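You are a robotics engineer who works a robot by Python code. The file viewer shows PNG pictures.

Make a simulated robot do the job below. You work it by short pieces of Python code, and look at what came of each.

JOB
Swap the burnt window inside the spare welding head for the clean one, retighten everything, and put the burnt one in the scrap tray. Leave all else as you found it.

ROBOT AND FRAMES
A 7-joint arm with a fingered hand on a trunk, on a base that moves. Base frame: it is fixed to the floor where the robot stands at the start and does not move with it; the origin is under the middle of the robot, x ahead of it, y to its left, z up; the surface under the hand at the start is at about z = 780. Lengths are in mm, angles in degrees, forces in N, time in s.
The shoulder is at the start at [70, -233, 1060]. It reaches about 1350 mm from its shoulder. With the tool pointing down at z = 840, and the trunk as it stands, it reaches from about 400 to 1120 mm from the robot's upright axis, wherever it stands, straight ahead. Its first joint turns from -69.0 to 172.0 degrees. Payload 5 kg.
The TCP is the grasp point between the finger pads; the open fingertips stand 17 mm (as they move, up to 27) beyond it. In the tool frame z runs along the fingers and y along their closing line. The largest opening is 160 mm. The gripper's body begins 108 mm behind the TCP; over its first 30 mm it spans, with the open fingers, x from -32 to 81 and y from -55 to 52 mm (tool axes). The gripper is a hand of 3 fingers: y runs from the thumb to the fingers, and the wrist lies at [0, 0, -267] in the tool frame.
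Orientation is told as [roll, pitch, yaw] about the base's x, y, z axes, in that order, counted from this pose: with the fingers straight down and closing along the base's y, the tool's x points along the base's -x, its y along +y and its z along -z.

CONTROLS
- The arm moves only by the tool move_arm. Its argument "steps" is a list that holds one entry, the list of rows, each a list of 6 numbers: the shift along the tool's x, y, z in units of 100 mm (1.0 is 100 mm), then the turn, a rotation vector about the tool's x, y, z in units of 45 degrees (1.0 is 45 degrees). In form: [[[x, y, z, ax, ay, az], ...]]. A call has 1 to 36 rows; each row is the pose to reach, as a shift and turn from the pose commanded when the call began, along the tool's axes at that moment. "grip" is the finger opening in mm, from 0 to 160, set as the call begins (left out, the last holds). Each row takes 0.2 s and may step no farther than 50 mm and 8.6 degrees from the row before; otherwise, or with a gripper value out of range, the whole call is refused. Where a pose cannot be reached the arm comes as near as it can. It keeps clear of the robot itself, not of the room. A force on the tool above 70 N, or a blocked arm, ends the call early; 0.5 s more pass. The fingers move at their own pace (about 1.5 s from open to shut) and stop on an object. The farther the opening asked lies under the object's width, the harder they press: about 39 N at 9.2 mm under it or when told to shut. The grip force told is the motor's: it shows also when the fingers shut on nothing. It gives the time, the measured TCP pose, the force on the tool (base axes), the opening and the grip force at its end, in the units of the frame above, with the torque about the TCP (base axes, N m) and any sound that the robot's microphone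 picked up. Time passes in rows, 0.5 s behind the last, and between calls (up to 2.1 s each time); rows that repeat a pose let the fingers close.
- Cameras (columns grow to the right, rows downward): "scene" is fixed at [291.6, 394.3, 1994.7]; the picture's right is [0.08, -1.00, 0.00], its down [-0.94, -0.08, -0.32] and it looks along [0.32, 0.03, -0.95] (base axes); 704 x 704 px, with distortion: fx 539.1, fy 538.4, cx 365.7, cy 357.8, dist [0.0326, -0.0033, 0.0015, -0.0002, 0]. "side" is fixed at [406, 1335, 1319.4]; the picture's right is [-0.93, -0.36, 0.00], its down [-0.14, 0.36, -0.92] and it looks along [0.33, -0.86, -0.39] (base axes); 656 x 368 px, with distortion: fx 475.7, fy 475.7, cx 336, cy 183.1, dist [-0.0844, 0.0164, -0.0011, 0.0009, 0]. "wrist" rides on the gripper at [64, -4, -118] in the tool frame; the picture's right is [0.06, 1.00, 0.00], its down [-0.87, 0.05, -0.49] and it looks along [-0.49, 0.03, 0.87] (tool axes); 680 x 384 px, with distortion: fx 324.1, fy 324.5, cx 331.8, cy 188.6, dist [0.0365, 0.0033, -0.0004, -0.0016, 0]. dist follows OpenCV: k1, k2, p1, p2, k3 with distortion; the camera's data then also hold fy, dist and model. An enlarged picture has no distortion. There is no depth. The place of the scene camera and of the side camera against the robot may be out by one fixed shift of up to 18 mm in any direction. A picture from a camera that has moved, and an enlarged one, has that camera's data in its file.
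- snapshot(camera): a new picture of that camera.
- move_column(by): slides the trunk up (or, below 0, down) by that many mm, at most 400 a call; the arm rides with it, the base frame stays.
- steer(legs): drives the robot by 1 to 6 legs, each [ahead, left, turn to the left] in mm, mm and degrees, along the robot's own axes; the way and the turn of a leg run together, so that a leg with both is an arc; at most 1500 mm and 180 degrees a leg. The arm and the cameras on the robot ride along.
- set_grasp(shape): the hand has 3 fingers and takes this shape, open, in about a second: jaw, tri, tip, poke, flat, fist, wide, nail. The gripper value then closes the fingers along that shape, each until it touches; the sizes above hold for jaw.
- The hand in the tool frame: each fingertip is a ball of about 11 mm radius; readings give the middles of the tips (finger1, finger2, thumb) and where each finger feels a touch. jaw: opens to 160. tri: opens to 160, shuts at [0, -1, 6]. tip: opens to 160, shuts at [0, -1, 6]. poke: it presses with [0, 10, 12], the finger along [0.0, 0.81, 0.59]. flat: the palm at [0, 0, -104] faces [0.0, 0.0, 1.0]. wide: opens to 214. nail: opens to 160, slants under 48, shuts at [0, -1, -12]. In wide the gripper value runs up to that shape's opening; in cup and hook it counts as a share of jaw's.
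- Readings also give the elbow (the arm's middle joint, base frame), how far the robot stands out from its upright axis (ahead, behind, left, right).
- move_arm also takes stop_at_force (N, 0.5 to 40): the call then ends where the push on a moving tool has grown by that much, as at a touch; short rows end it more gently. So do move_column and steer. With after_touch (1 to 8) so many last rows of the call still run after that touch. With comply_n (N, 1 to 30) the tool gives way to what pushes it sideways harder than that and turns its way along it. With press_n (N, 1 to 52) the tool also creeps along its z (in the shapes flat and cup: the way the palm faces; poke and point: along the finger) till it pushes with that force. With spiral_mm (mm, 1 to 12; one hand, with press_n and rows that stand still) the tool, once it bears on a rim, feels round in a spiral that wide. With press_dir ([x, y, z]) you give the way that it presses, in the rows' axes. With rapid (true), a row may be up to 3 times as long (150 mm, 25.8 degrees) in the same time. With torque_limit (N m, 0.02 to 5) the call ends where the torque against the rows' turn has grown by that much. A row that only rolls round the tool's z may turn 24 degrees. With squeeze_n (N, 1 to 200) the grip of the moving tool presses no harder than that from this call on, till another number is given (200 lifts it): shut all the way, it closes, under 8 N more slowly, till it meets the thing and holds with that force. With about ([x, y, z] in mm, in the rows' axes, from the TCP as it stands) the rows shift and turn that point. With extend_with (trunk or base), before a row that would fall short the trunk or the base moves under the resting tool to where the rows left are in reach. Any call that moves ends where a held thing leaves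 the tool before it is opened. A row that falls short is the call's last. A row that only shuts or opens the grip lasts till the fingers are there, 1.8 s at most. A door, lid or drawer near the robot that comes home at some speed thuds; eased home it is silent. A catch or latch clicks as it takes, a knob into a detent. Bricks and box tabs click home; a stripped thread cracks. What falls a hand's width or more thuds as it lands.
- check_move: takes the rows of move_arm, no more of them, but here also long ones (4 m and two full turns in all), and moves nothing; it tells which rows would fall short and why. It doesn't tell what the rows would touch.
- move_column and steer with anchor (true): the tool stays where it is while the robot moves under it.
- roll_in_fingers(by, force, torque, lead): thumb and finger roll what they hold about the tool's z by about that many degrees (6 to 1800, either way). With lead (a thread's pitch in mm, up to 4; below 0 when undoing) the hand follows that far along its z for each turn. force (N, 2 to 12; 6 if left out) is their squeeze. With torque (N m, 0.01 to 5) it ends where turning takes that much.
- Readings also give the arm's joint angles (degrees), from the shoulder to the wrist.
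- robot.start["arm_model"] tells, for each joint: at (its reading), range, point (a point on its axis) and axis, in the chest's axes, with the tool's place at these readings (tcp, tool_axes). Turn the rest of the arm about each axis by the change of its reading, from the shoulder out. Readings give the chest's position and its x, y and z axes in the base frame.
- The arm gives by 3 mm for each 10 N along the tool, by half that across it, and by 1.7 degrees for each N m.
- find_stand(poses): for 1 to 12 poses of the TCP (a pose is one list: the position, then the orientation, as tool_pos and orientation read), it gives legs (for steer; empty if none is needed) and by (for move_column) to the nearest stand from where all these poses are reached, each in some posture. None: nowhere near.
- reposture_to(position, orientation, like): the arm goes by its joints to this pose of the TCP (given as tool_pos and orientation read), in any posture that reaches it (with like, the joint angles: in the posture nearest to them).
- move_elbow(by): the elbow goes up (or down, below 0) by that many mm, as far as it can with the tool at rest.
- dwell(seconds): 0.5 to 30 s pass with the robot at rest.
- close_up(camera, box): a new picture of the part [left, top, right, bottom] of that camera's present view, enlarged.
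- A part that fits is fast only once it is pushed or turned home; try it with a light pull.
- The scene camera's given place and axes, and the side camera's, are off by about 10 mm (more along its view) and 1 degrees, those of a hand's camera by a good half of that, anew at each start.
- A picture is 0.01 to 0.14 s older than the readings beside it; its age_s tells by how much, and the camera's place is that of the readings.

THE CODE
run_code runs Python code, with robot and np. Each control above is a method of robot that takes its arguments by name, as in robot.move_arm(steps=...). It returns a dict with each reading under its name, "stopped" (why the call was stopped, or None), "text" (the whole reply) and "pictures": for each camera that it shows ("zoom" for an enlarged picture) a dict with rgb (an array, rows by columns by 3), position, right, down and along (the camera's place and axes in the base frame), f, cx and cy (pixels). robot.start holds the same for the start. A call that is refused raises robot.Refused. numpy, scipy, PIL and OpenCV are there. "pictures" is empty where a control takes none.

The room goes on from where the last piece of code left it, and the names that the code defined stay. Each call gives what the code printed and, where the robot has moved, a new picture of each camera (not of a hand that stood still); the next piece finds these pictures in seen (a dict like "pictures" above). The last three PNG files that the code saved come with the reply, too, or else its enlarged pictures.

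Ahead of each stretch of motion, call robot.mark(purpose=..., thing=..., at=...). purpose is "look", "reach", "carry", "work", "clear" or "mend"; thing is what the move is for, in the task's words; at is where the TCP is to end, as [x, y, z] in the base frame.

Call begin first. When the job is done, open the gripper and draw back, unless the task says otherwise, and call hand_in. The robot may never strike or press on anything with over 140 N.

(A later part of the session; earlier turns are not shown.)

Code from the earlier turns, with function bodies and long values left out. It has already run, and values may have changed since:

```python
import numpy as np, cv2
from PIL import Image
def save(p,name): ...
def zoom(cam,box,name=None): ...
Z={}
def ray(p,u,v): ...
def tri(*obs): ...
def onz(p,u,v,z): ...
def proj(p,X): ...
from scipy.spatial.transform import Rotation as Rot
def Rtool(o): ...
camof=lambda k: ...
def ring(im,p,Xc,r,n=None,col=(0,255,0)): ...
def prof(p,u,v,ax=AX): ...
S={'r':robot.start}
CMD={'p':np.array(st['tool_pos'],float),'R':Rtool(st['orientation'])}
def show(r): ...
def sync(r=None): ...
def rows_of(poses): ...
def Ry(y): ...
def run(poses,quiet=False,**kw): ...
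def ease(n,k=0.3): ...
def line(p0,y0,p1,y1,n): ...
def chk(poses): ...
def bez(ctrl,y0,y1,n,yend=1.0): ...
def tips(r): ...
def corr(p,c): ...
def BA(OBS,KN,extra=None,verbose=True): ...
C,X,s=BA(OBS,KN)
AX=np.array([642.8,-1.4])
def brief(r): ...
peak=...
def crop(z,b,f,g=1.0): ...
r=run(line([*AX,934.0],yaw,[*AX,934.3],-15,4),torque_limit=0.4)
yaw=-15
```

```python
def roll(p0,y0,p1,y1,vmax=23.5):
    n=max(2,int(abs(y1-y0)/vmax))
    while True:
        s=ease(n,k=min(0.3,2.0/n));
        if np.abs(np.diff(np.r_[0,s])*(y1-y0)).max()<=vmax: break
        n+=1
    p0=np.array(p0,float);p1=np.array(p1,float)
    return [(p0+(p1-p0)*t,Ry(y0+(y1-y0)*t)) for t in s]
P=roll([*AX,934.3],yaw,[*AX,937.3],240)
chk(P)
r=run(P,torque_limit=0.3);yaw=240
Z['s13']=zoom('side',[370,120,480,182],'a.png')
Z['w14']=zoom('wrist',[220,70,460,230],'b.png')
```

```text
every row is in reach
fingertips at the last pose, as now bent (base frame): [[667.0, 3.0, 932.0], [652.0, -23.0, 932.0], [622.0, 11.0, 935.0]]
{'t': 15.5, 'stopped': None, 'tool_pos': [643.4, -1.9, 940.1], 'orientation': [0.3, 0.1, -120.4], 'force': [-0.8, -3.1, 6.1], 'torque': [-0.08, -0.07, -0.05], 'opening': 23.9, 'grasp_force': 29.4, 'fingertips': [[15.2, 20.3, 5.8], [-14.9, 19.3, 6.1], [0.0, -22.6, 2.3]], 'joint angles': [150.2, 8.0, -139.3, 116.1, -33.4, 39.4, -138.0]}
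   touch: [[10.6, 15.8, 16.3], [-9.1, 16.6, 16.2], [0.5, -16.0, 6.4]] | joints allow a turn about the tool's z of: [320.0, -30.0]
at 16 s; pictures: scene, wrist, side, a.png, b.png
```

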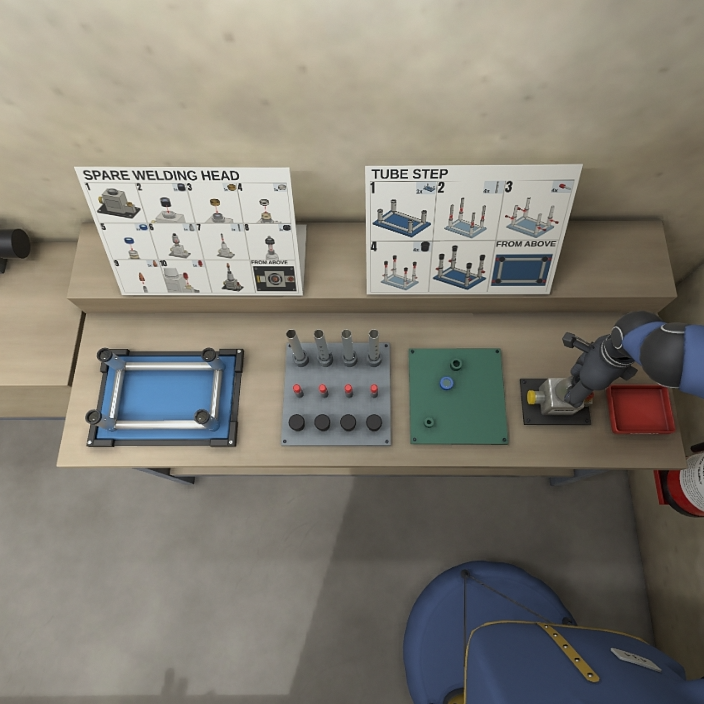

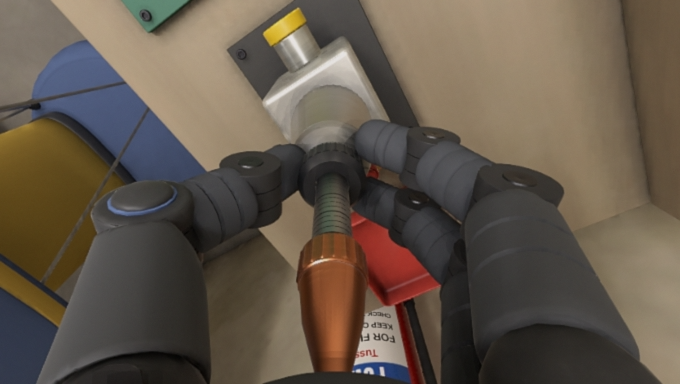

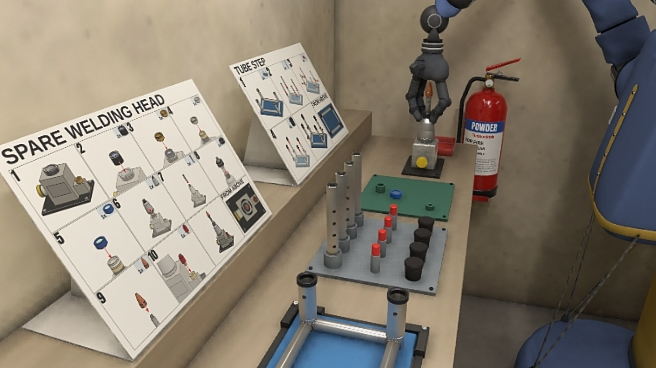

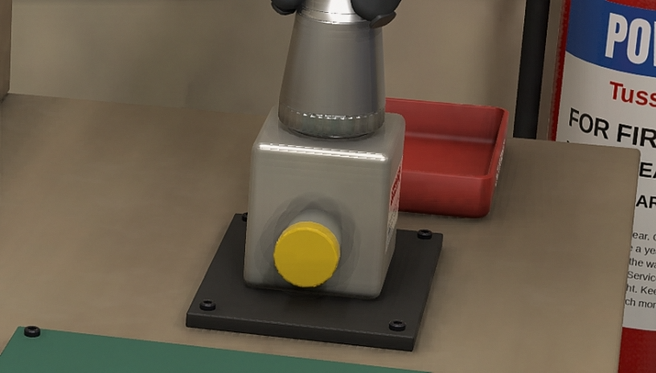

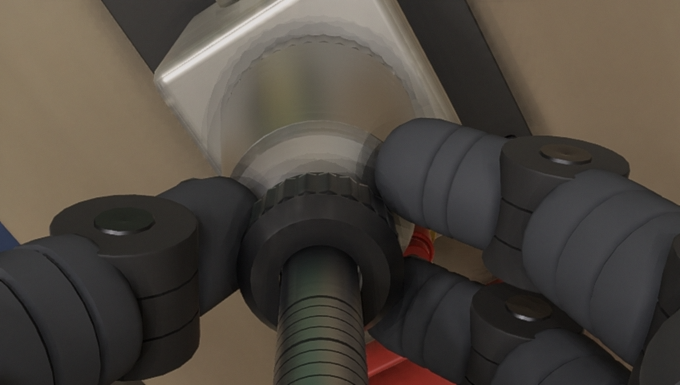

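```python
def rowprof(z,u0,u1,v0,v1):
    g=z['rgb'][v0:v1,u0:u1].astype(float).mean(2).mean(1);return g
def peak(z,u0,u1,v0,v1):
    g=rowprof(z,u0,u1,v0,v1);i=g.argmax();w=np.clip(g[max(0,i-2):i+3]-np.median(g),0,None);return v0+(w*np.arange(max(0,i-2),max(0,i-2)+len(w))).sum()/w.sum()
def rise(z):
    a=peak(z,315,350,85,128);b=peak(z,300,360,142,160)
    return a,b
for k in ('s2','s11','s13'): print(k,rise(Z[k]))
p=corr(Z['s2'],C[1]);print('mm/px',prof(p,332,110)[0]-prof(p,332,111)[0],(prof(p,332,100)[0]-prof(p,332,120)[0])/20)
Image.fromarray(np.vstack([crop(Z[k],[260,90,400,160],7,1.3) for k in ('s2','s13')])).save('c.png')
```

```text
s2 (np.float64(119.36797982046147), np.float64(152.9451018161805))
s11 (np.float64(118.75036914791974), np.float64(152.8107797414881))
s13 (np.float64(117.08441865972058), np.float64(152.8202442954026))
mm/px 0.5 0.5149999999999977
at 16 s; pictures: c.png
```

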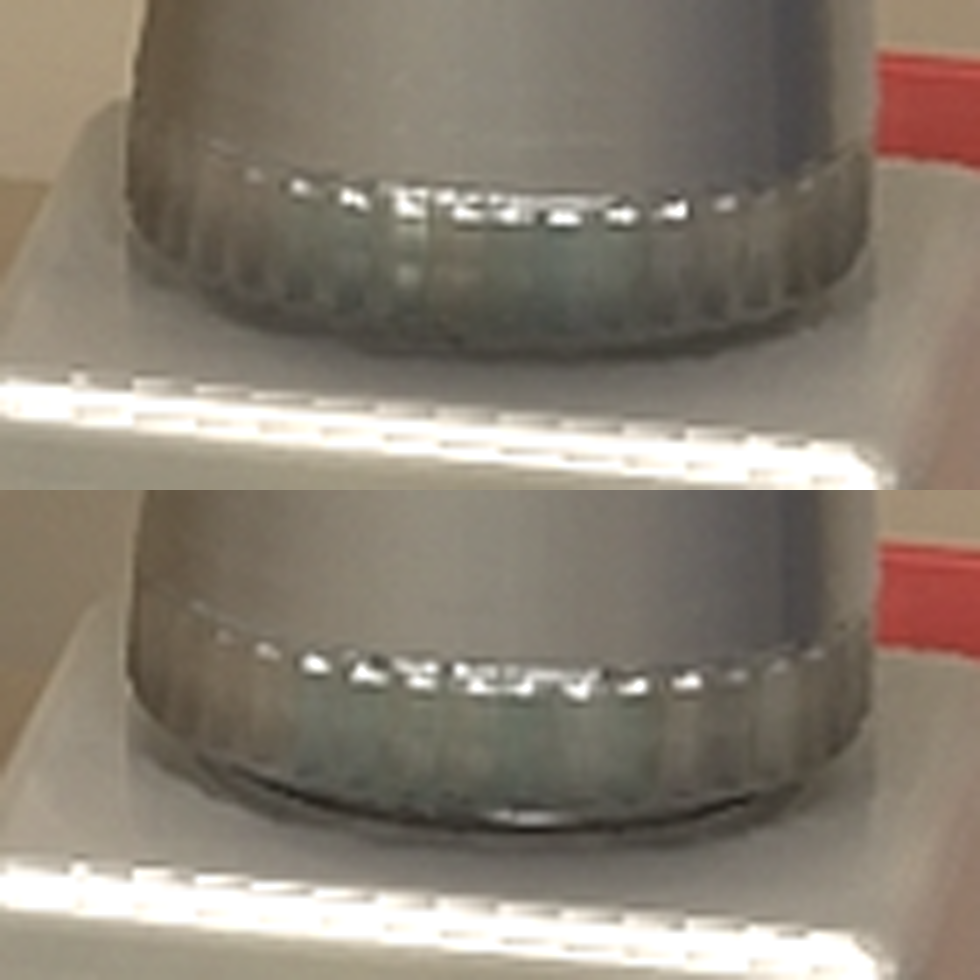

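```python
AX=np.array([642.8,-1.9])
robot.mark(purpose='reach',thing='cone of the spare welding head',at=[642.8,-1.9,950])
P=[(CMD['p']+[0,0,1.5],CMD['R'])]+roll(CMD['p']+[0,0,1.5],240,[*AX,949.7],-70)
r=run(P,grip=46);yaw=-70
robot.mark(purpose='work',thing='cone of the spare welding head',at=[642.8,-1.9,951])
r=run([(CMD['p'].copy(),CMD['R'])]*4,grip=0,squeeze_n=22)
Z['s14']=zoom('side',[395,95,465,157],'a.png')
Z['w15']=zoom('wrist',[220,70,460,230],'b.png')
```

```text
{'t': 19.4, 'stopped': None, 'tool_pos': [640.4, -0.3, 949.6], 'orientation': [0.1, -0.1, -70.2], 'force': [0.3, -0.1, -0.3], 'torque': [-0.02, -0.01, 0.0], 'opening': 45.3, 'grasp_force': 0.0, 'fingertips': [[14.4, 32.8, 6.1], [-14.7, 34.5, 5.8], [0.5, -34.6, 4.8]], 'joint angles': [130.1, 21.0, -109.7, 113.4, -71.1, 32.0, 161.4]}
   joints allow a turn about the tool's z of: [10.0, -340.0]
{'t': 21.2, 'stopped': None, 'tool_pos': [641.0, -2.9, 949.4], 'orientation': [0.1, 0.0, -70.1], 'force': [-0.7, -2.0, 0.2], 'torque': [0.01, 0.0, -0.03], 'opening': 21.0, 'grasp_force': 22.0, 'fingertips': [[14.9, 17.7, 5.8], [-15.1, 18.4, 6.1], [-0.4, -22.6, 4.0]], 'joint angles': [130.0, 21.1, -109.7, 113.5, -71.2, 32.0, 161.3]}
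   mean force: [-0.15, -0.4, 0.02] | touch: [[9.6, 11.7, 6.4], [-9.0, 13.2, 5.5], [0.8, -15.3, 4.3]] | joints allow a turn about the tool's z of: [10.0, -340.0]
at 21 s; pictures: scene, wrist, side, a.png, b.png
```

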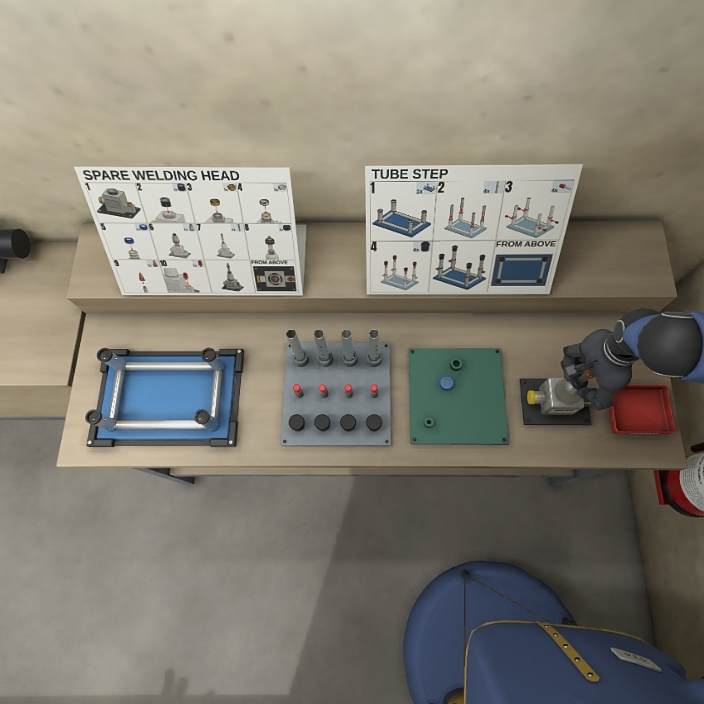

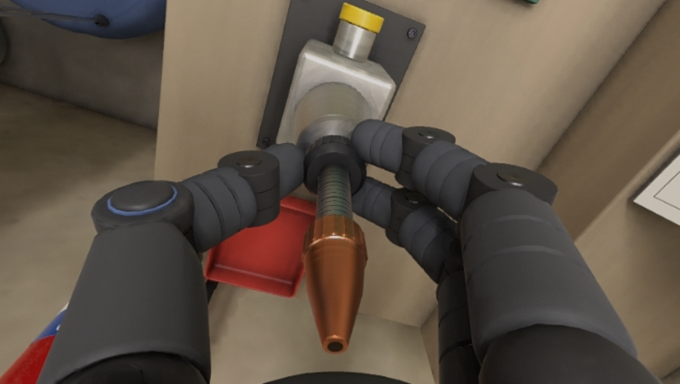

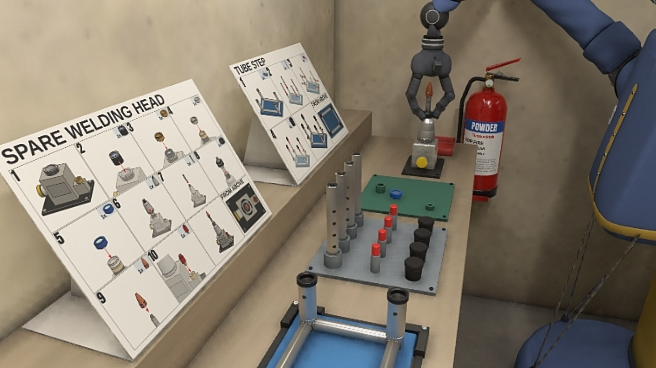

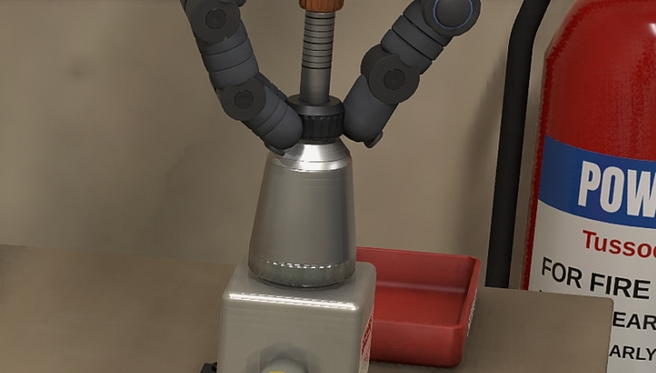

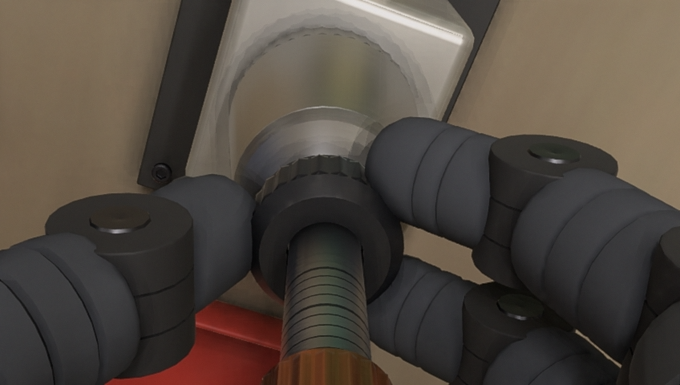

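```python
zc=952.3
r=run(roll(CMD['p'],-70,[*AX,zc],255),torque_limit=0.25);yaw=255
Z['s15']=zoom('side',[370,120,480,182],'a.png');print(rise(Z['s15']))
```

```text
{'t': 24.9, 'stopped': None, 'tool_pos': [641.0, -2.4, 950.8], 'orientation': [0.0, 0.1, -104.8], 'force': [-1.8, 0.3, -2.7], 'torque': [-0.02, -0.01, 0.0], 'opening': 19.1, 'grasp_force': 22.2, 'fingertips': [[14.9, 17.7, 5.8], [-14.7, 17.2, 6.2], [0.0, -22.6, 4.4]], 'joint angles': [150.2, 9.1, -137.9, 115.6, -35.4, 40.7, -154.5]}
   touch: [[10.5, 11.8, 6.2], [-9.0, 11.6, 6.6], [0.9, -15.2, 4.9]] | joints allow a turn about the tool's z of: [330.0, -20.0]
(np.float64(114.19061992105874), np.float64(152.79606867855946))
at 25 s; pictures: scene, wrist, side, a.png
```

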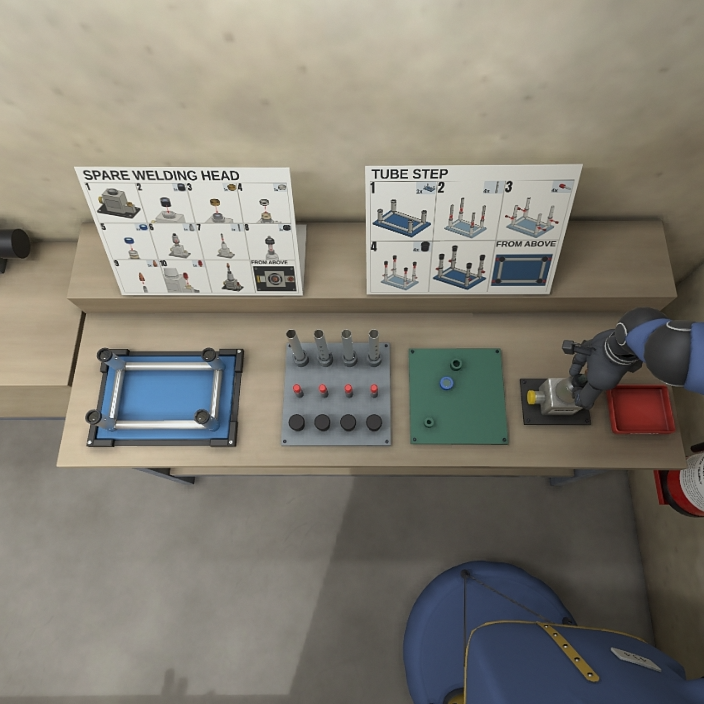

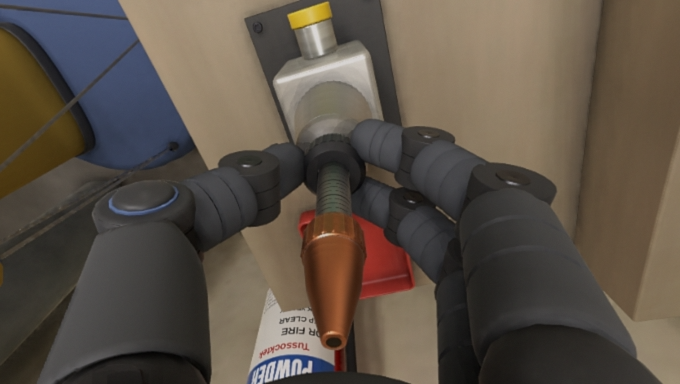

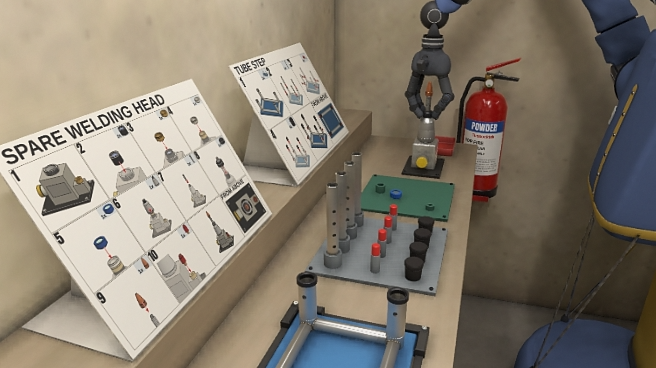

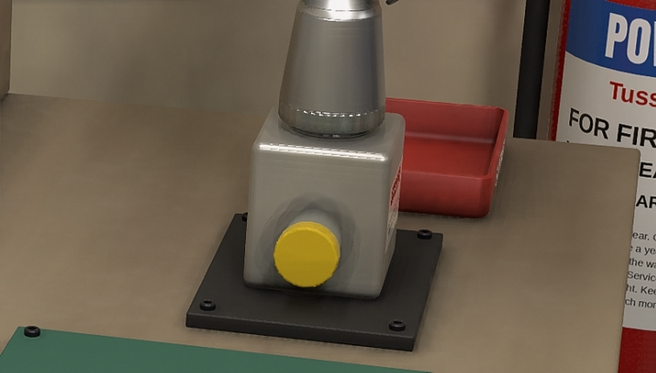

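```python
def unstroke(zg,y0=-70,y1=255,pull=2.6):
    global yaw
    robot.mark(purpose='reach',thing='cone of the spare welding head',at=[*AX,zg])
    P=[(np.array([*AX,zg]),CMD['R'])]+roll([*AX,zg],yaw,[*AX,zg],y0)
    brief(run(P,grip=42,quiet=True));yaw=y0
    robot.mark(purpose='work',thing='cone of the spare welding head',at=[*AX,zg+1.35+pull])
    brief(run([(CMD['p'].copy(),CMD['R'])]*3,grip=0,squeeze_n=22,quiet=True))
    r=run(roll(CMD['p'],y0,[*AX,zg+1.5*(y1-y0)/360+pull],y1),torque_limit=0.25);yaw=y1
    z=zoom('side',[370,120,480,182],'a.png');print('rise',(119.3-rise(z)[0])*0.515)
unstroke(951.0)
```

```text
28.8 None [643.0, -2.1, 950.1] [0.0, 0.1, -70.1] F [0.8, -0.4, 0.2] T [0.01, 0.05, -0.02] op 41.4 0.0 
30.5 None [641.8, 0.2, 949.7] [0.1, 0.1, -70.0] F [-0.3, -0.1, -0.1] T [-0.01, -0.02, 0.0] op 21.2 22.4 
{'t': 34.3, 'stopped': None, 'tool_pos': [642.8, -0.8, 953.8], 'orientation': [0.2, 0.0, -104.6], 'force': [0.2, -1.2, -5.2], 'torque': [-0.04, -0.06, -0.04], 'opening': 20.1, 'grasp_force': 22.1, 'fingertips': [[14.5, 17.0, 6.0], [-14.1, 17.2, 6.4], [-0.3, -24.1, 4.4]], 'joint angles': [149.8, 9.7, -136.9, 115.5, -36.8, 40.5, -155.0]}
   touch: [[10.2, 10.8, 6.2], [-10.9, 11.5, 6.3], [-0.2, -15.4, 4.2]] | joints allow a turn about the tool's z of: [330.0, -20.0]
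rise 3.7160230067182094
at 34 s; pictures: scene, wrist, side, a.png
```

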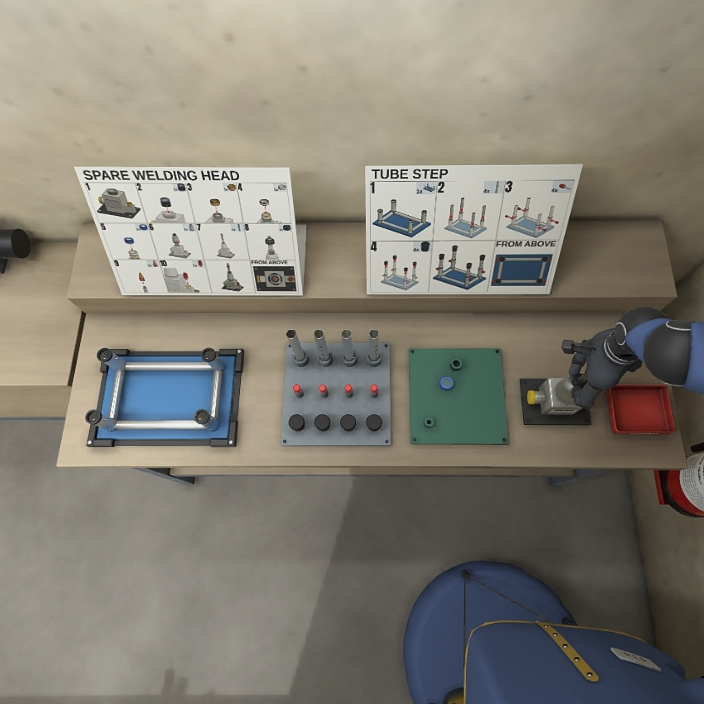

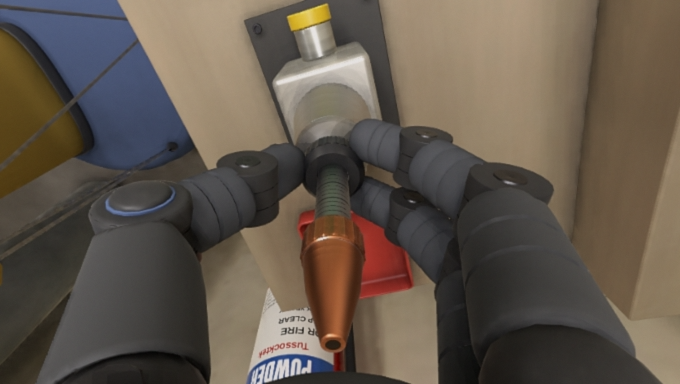

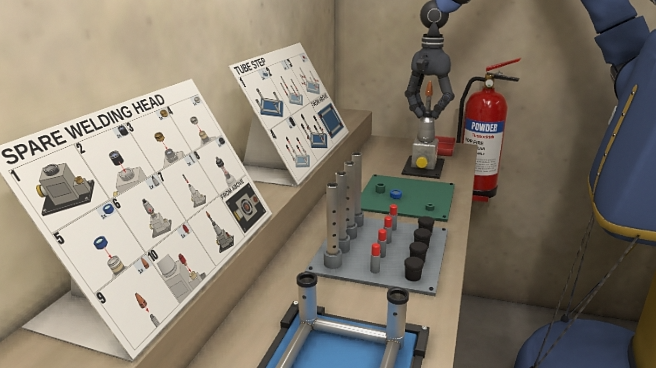

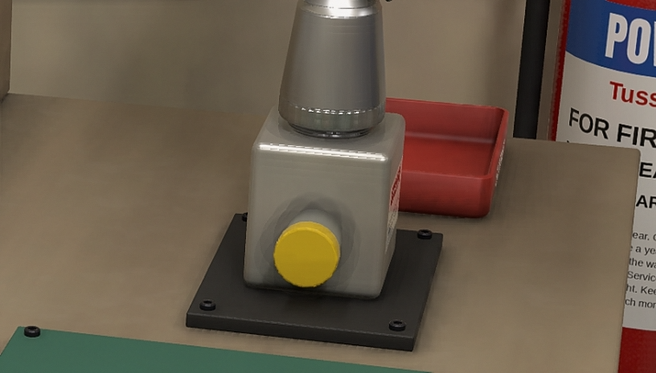

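```python
unstroke(952.4)
```

```text
38.2 None [643.0, -0.9, 953.4] [-0.2, 0.2, -70.1] F [0.1, 0.3, 0.3] T [0.02, 0.0, 0.02] op 41.5 0.0 
40.0 None [641.8, -0.1, 952.3] [-0.1, 0.0, -69.9] F [-1.1, 1.7, -0.1] T [0.03, -0.04, 0.04] op 21.2 15.2 
{'t': 43.8, 'stopped': None, 'tool_pos': [642.9, -0.9, 956.9], 'orientation': [0.2, 0.0, -104.9], 'force': [0.0, 0.0, -2.6], 'torque': [0.02, -0.01, -0.01], 'opening': 18.3, 'grasp_force': 22.5, 'fingertips': [[14.5, 13.1, 4.5], [-15.1, 16.3, 6.1], [0.2, -21.7, 2.5]], 'joint angles': [149.6, 10.1, -136.2, 115.3, -37.9, 40.7, -155.3]}
   touch: [[10.8, 9.7, 5.4], [-11.8, 11.4, 6.0], [-1.3, -13.1, 4.0]] | joints allow a turn about the tool's z of: [330.0, -20.0]
rise 8.037005484861783
at 44 s; pictures: scene, wrist, side, a.png
```

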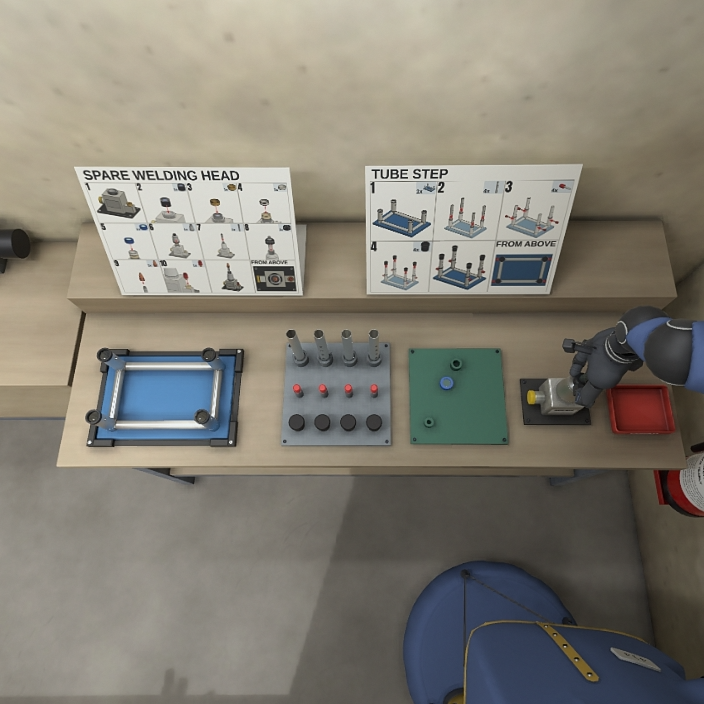

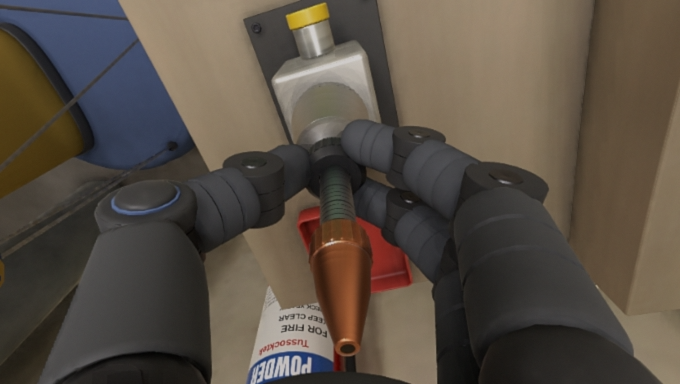

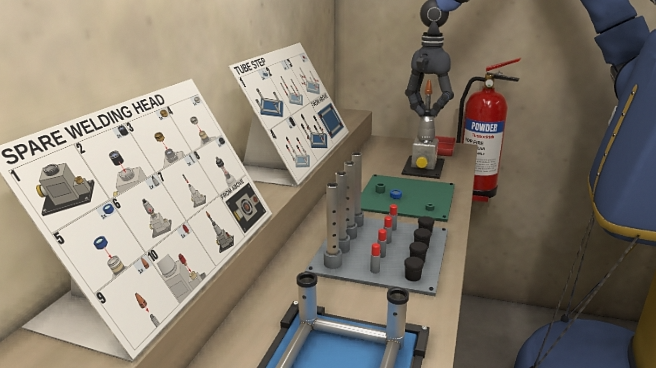

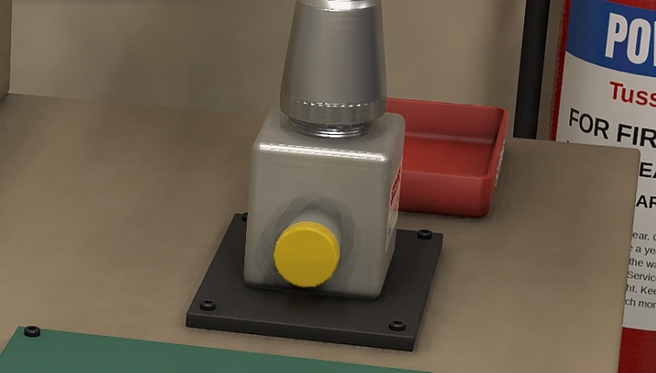

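```python
R3=S['r']
Z['w16']=zoom('wrist',[180,60,500,240],'a.png')
Z['w17']=zoom('wrist',[180,200,500,384],'b.png')
Z['s16']=zoom('side',[375,68,485,150],'c.png')
```

```text
at 44 s; pictures: a.png, b.png, c.png
```

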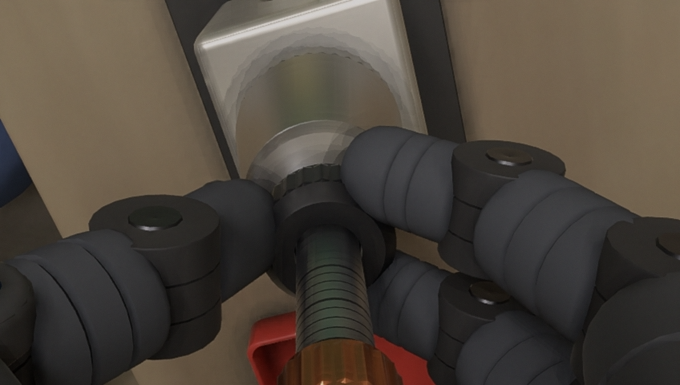

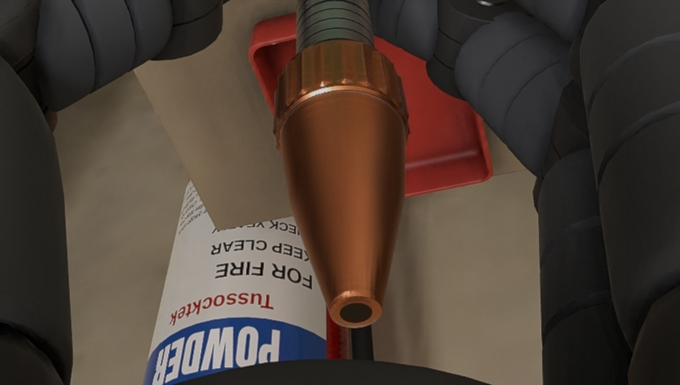

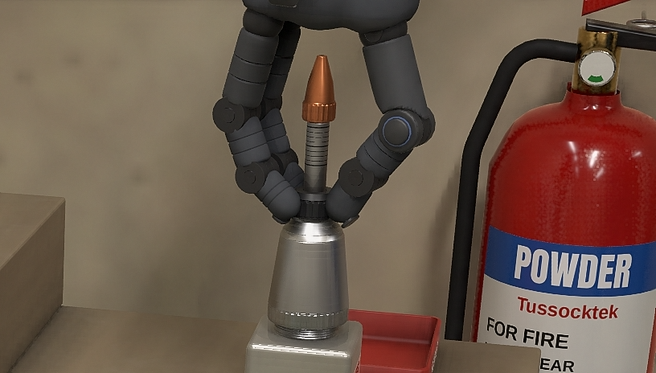

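```python
def cz(k): return corr(Z[k],C[camof(k)])
T,e=tri((cz('w17'),354,313),(cz('s16'),322,56));print('tip',T,e)
PROF=[(0,3.3),(28,10),(36.5,10.3),(86,15.3),(98,15.3),(113.5,20.5),(162.5,25.6),(170.5,25.6)]  # depth below tip, radius
def over(k,T,n,f=1.6,g=1.3,box=None):
    p=cz(k);im=np.clip(Z[k]['rgb']*g,0,255).astype(np.uint8)
    im=cv2.resize(im,None,fx=f,fy=f,interpolation=cv2.INTER_CUBIC)
    q=dict(p);q['f']=p['f']*f;q['cx']=(p['cx']+.5)*f-.5;q['cy']=(p['cy']+.5)*f-.5
    for d,rr in PROF: ring(im,q,np.array(T)-np.array(n)*d,rr,n)
    if box: im=im[int(box[1]*f):int(box[3]*f),int(box[0]*f):int(box[2]*f)]
    return im
B=np.array([642.8,-1.4,T[2]-170.5]);n=(T-B)/np.linalg.norm(T-B);print(n,np.degrees(np.arccos(n[2])))
Image.fromarray(over('w16',T,n,3,box=[200,0,480,385])).save('a.png')
Image.fromarray(over('s16',T,n,3.5,box=[230,40,400,360])).save('b.png')
Z['c5']=zoom('scene',[520,340,630,440])
Image.fromarray(over('c5',T,n,1.3)).save('c.png')
```

```text
tip [ 646.7   -9.5 1042.8] [0.2, 0.2]
[ 0.02284217 -0.04744143  0.99861281] 3.018253316609539
at 44 s; pictures: a.png, b.png, c.png
```

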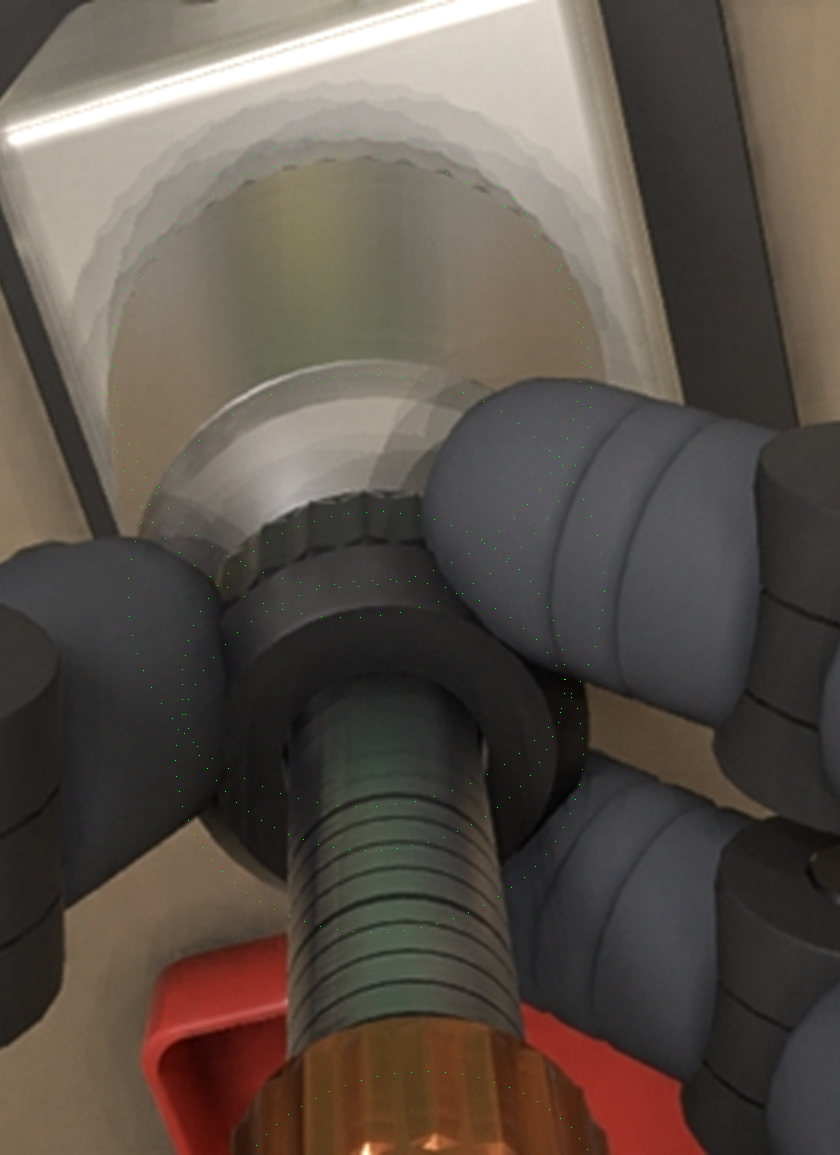

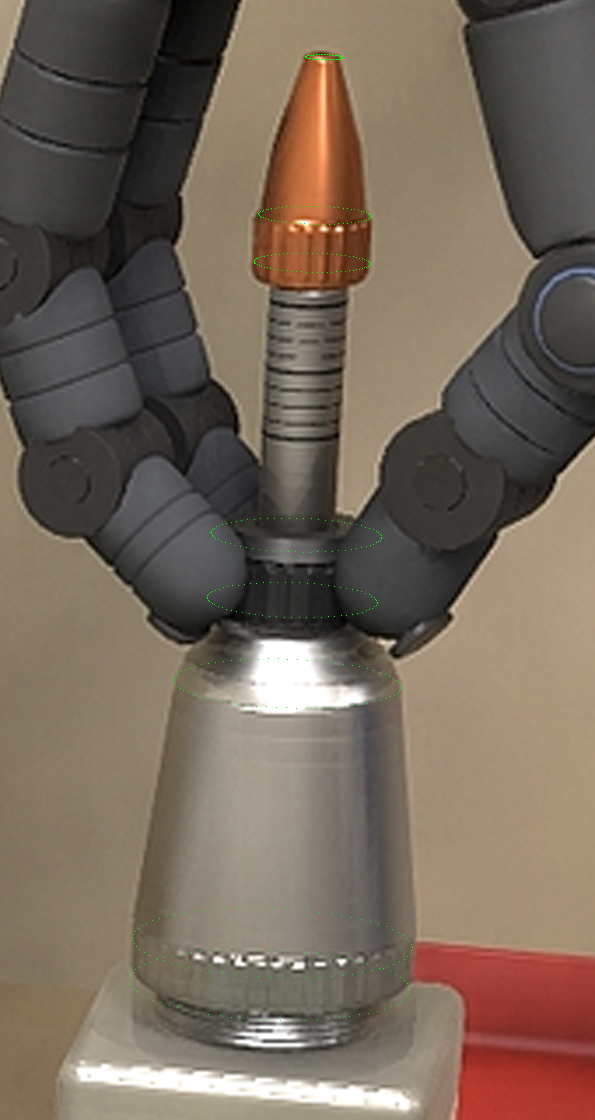

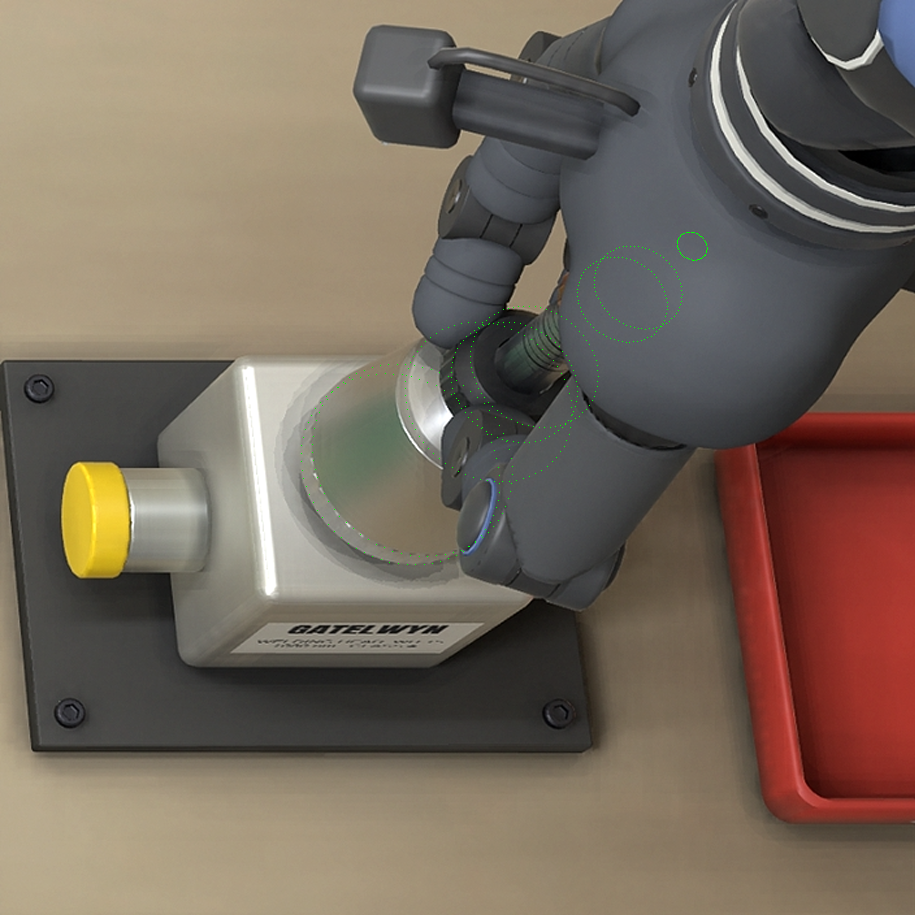

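```python
axv=np.cross(n,[0,0,1]);RC=Rot.from_rotvec(axv/np.linalg.norm(axv)*np.arccos(n[2]))
p0=CMD['p'].copy();Rr0=CMD['R'].copy()
def upright(s,dz):
    Rs=Rot.from_rotvec(RC.as_rotvec()*s).as_matrix()
    return (B+Rs@(p0-B)+[0,0,dz],Rs@Rr0)
P=[upright(.35,1.5),upright(.7,3.5),upright(1,7)]+[upright(1,d) for d in (12,18,25,32,39,46,53,60,66,70)]
robot.mark(purpose='carry',thing='cone of the spare welding head',at=list(P[-1][0]))
r=run(P,stop_at_force=3)
Z['s17']=zoom('side',[375,60,485,165],'a.png')
Z['s18']=zoom('side',[370,100,480,162],'b.png')
Z['w18']=zoom('wrist',[180,200,500,384],'c.png')
```

```text
{'t': 47.3, 'stopped': None, 'tool_pos': [640.6, 2.3, 1027.8], 'orientation': [2.1, -2.3, -105.1], 'force': [-0.1, 0.3, -4.0], 'torque': [0.02, -0.03, 0.0], 'opening': 18.3, 'grasp_force': 22.3, 'fingertips': [[14.5, 13.1, 4.5], [-15.1, 16.3, 6.1], [0.2, -21.7, 2.5]], 'joint angles': [151.1, 11.4, -129.6, 111.7, -49.7, 45.8, -160.2]}
   touch: [[10.3, 10.2, 5.2], [-12.2, 11.3, 6.1], [-1.1, -14.6, 3.9]] | joints allow a turn about the tool's z of: [340.0, -20.0]
at 47 s; pictures: scene, wrist, side, a.png, b.png, c.png
```

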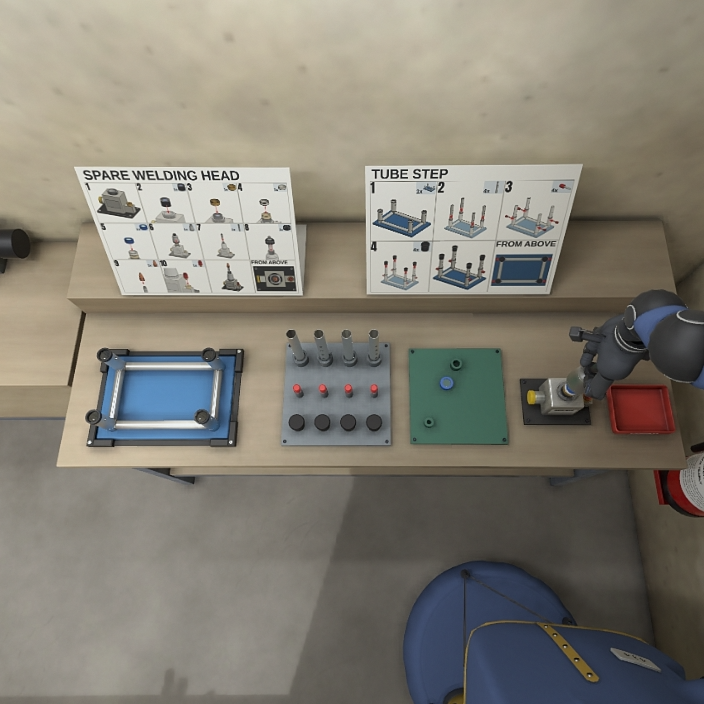

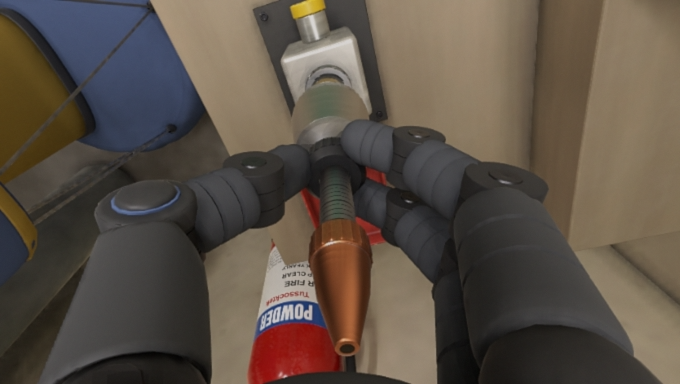

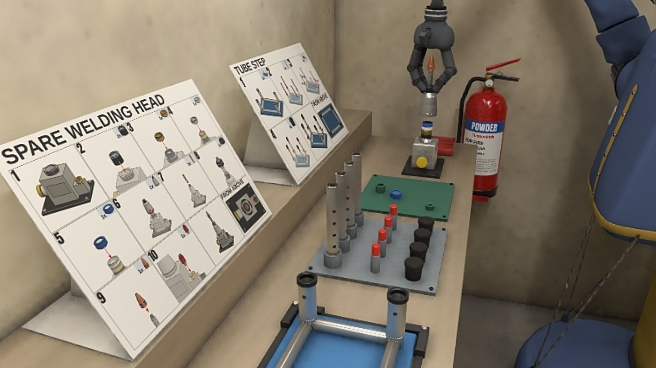

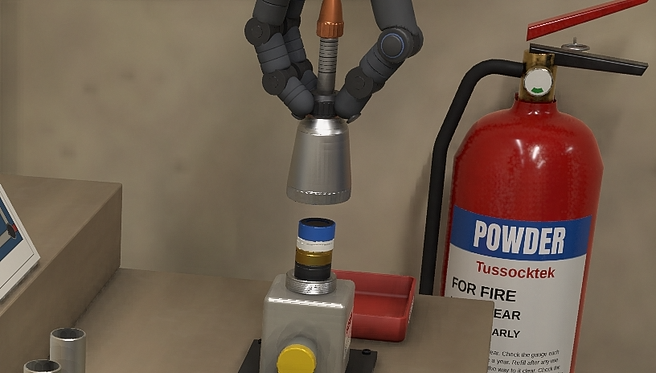

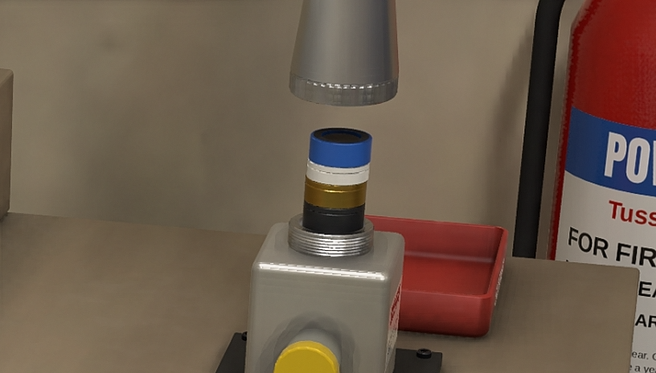

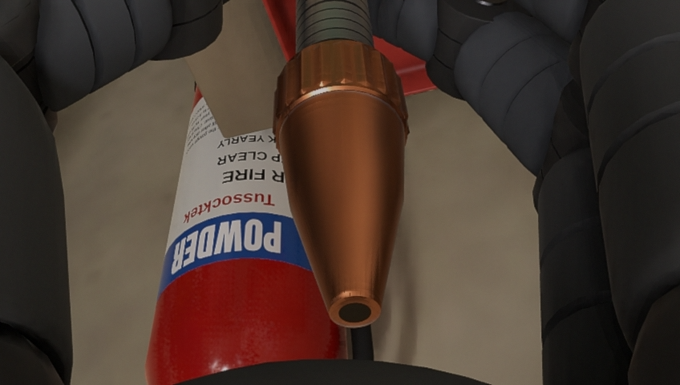

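```python
Z['s18b']=zoom('side',[370,100,480,162])
for nm,pts in [('win top',[(310,135),(372,138)]),('win bot',[(308,158),(370,161)]),('white bot',[(306,176),(368,179)]),('collar top',[(290,222),(374,226)]),('cone bot',[(290,91),(398,95)])]:
    print(nm,[prof(cz('s18'),*q,ax=AX) for q in pts])
B0=B+[0,0,70];pT=CMD['p'].copy();RT=CMD['R'].copy();off=pT-B0;print('TCP over cone base',off)
def bezp(ctrl,n):
    ctrl=[np.array(c,float) for c in ctrl];out=[]
    for s in ease(n):
        c=ctrl
        while len(c)>1: c=[a+(b-a)*s for a,b in zip(c,c[1:])]
        out.append(c[0])
    return out
SP=np.array([572,152.])
bp=bezp([B0,[615,60,955],[*SP,950],[*SP,900],[*SP,797]],14)
print(np.round(bp))
P=[(b+off,RT) for b in bp]
chk(P)
robot.mark(purpose='carry',thing='cone of the spare welding head',at=list(np.array([*SP,788])+off))
r=run(P)
Z['s19']=zoom('side',[375,120,485,215],'a.png')
```

```text
win top [(np.float64(921.3), np.float64(13.5)), (np.float64(921.3), np.float64(-16.3))]
win bot [(np.float64(909.6), np.float64(13.7)), (np.float64(909.7), np.float64(-16.2))]
white bot [(np.float64(900.4), np.float64(14.1)), (np.float64(900.6), np.float64(-15.9))]
collar top [(np.float64(876.4), np.float64(20.3)), (np.float64(876.7), np.float64(-20.6))]
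cone bot [(np.float64(943.0), np.float64(24.6)), (np.float64(943.5), np.float64(-27.0))]
TCP over cone base [-1.92025066  3.4882129  83.96128835]
[[640.   5. 943.]
 [635.  17. 945.]
 [626.  35. 947.]
 [615.  59. 947.]
 [605.  82. 944.]
 [595. 102. 938.]
 [587. 119. 929.]
 [581. 133. 915.]
 [577. 142. 897.]
 [574. 148. 875.]
 [572. 151. 848.]
 [572. 152. 824.]
 [572. 152. 807.]
 [572. 152. 797.]]
every row is in reach
fingertips at the last pose, as now bent (base frame): [[586.0, 167.0, 876.0], [581.0, 138.0, 876.0], [549.0, 162.0, 877.0]]
{'t': 50.5, 'stopped': None, 'tool_pos': [569.9, 157.1, 880.0], 'orientation': [1.9, -2.4, -105.1], 'force': [-0.1, -0.2, -1.4], 'torque': [0.03, 0.02, -0.01], 'opening': 17.6, 'grasp_force': 22.4, 'fingertips': [[14.5, 13.1, 4.5], [-14.7, 14.7, 5.8], [0.1, -20.8, 4.6]], 'joint angles': [139.3, -1.1, -120.7, 114.3, -45.2, 33.1, -140.6]}
   touch: [[11.2, 8.4, 5.2], [-12.1, 11.1, 7.2], [-0.8, -15.3, 3.8]] | joints allow a turn about the tool's z of: [320.0, -40.0]
at 51 s; pictures: scene, wrist, side, a.png
```

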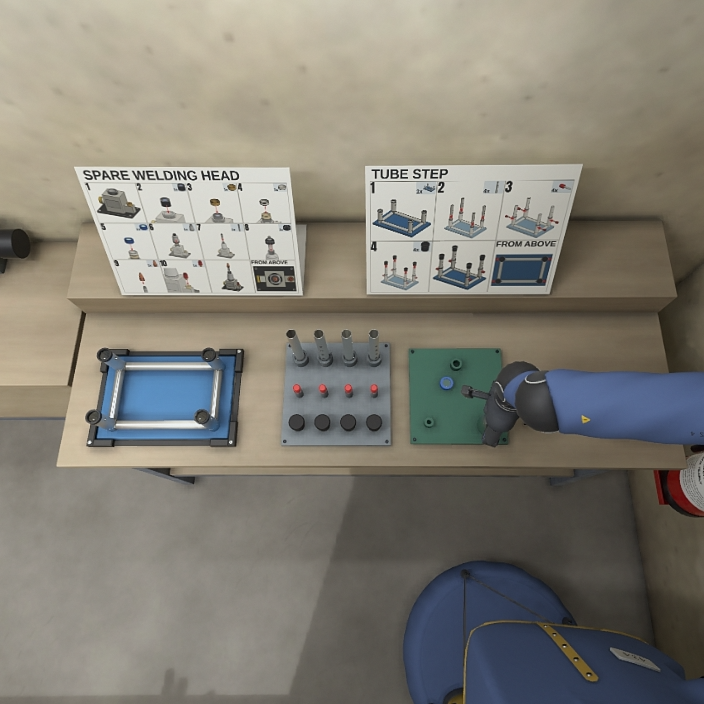

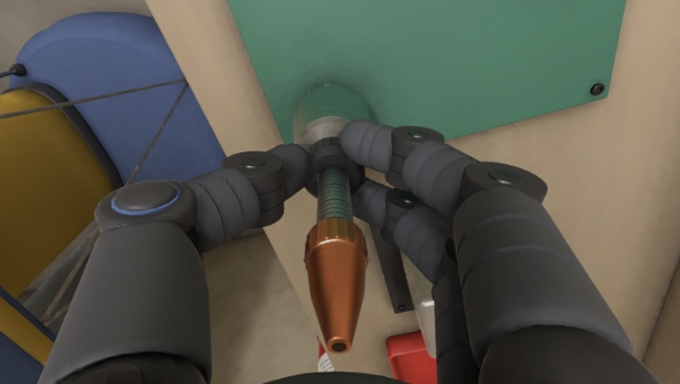

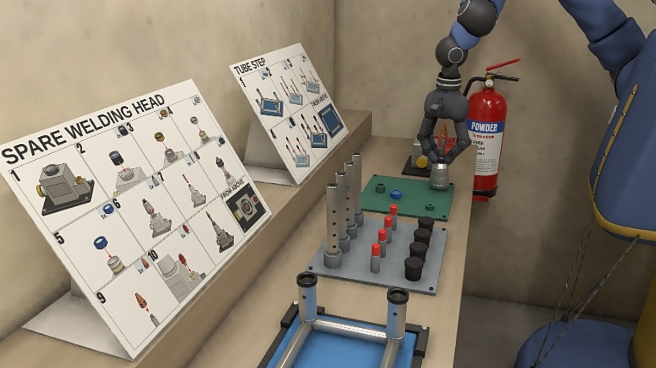

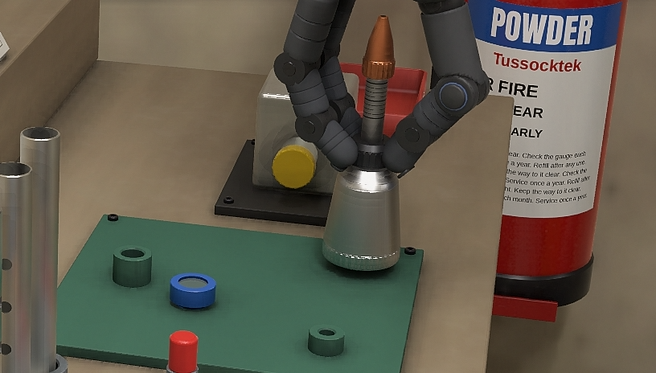

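```python
p=CMD['p'].copy()
r=run([(p-[0,0,d],RT) for d in (3,6,8,10,12,14)],stop_at_force=3)
Z['s20']=zoom('side',[375,120,485,215],'a.png')
```

```text
{'t': 52.2, 'stopped': "stopped in row 6: the force on the tool changed by as much as was asked; the commanded pose now lies on the row's line, as far along as the tool got", 'tool_pos': [569.6, 157.0, 872.2], 'orientation': [1.9, -2.3, -105.1], 'force': [-0.7, 0.3, -2.0], 'torque': [0.01, 0.0, 0.0], 'opening': 17.6, 'grasp_force': 21.9, 'fingertips': [[15.6, 12.4, 5.2], [-14.7, 14.7, 5.8], [0.1, -20.8, 4.6]], 'joint angles': [138.6, -1.4, -120.9, 114.4, -45.1, 32.3, -140.4]}
   touch: [[9.8, 9.7, 5.3], [-12.0, 10.8, 6.1], [-1.2, -15.0, 3.8]] | joints allow a turn about the tool's z of: [320.0, -40.0] | stopped in row 6: the force on the tool changed by as much as was asked; the commanded pose now lies on the row's line, as far along as the tool got
at 52 s; pictures: scene, wrist, side, a.png
```

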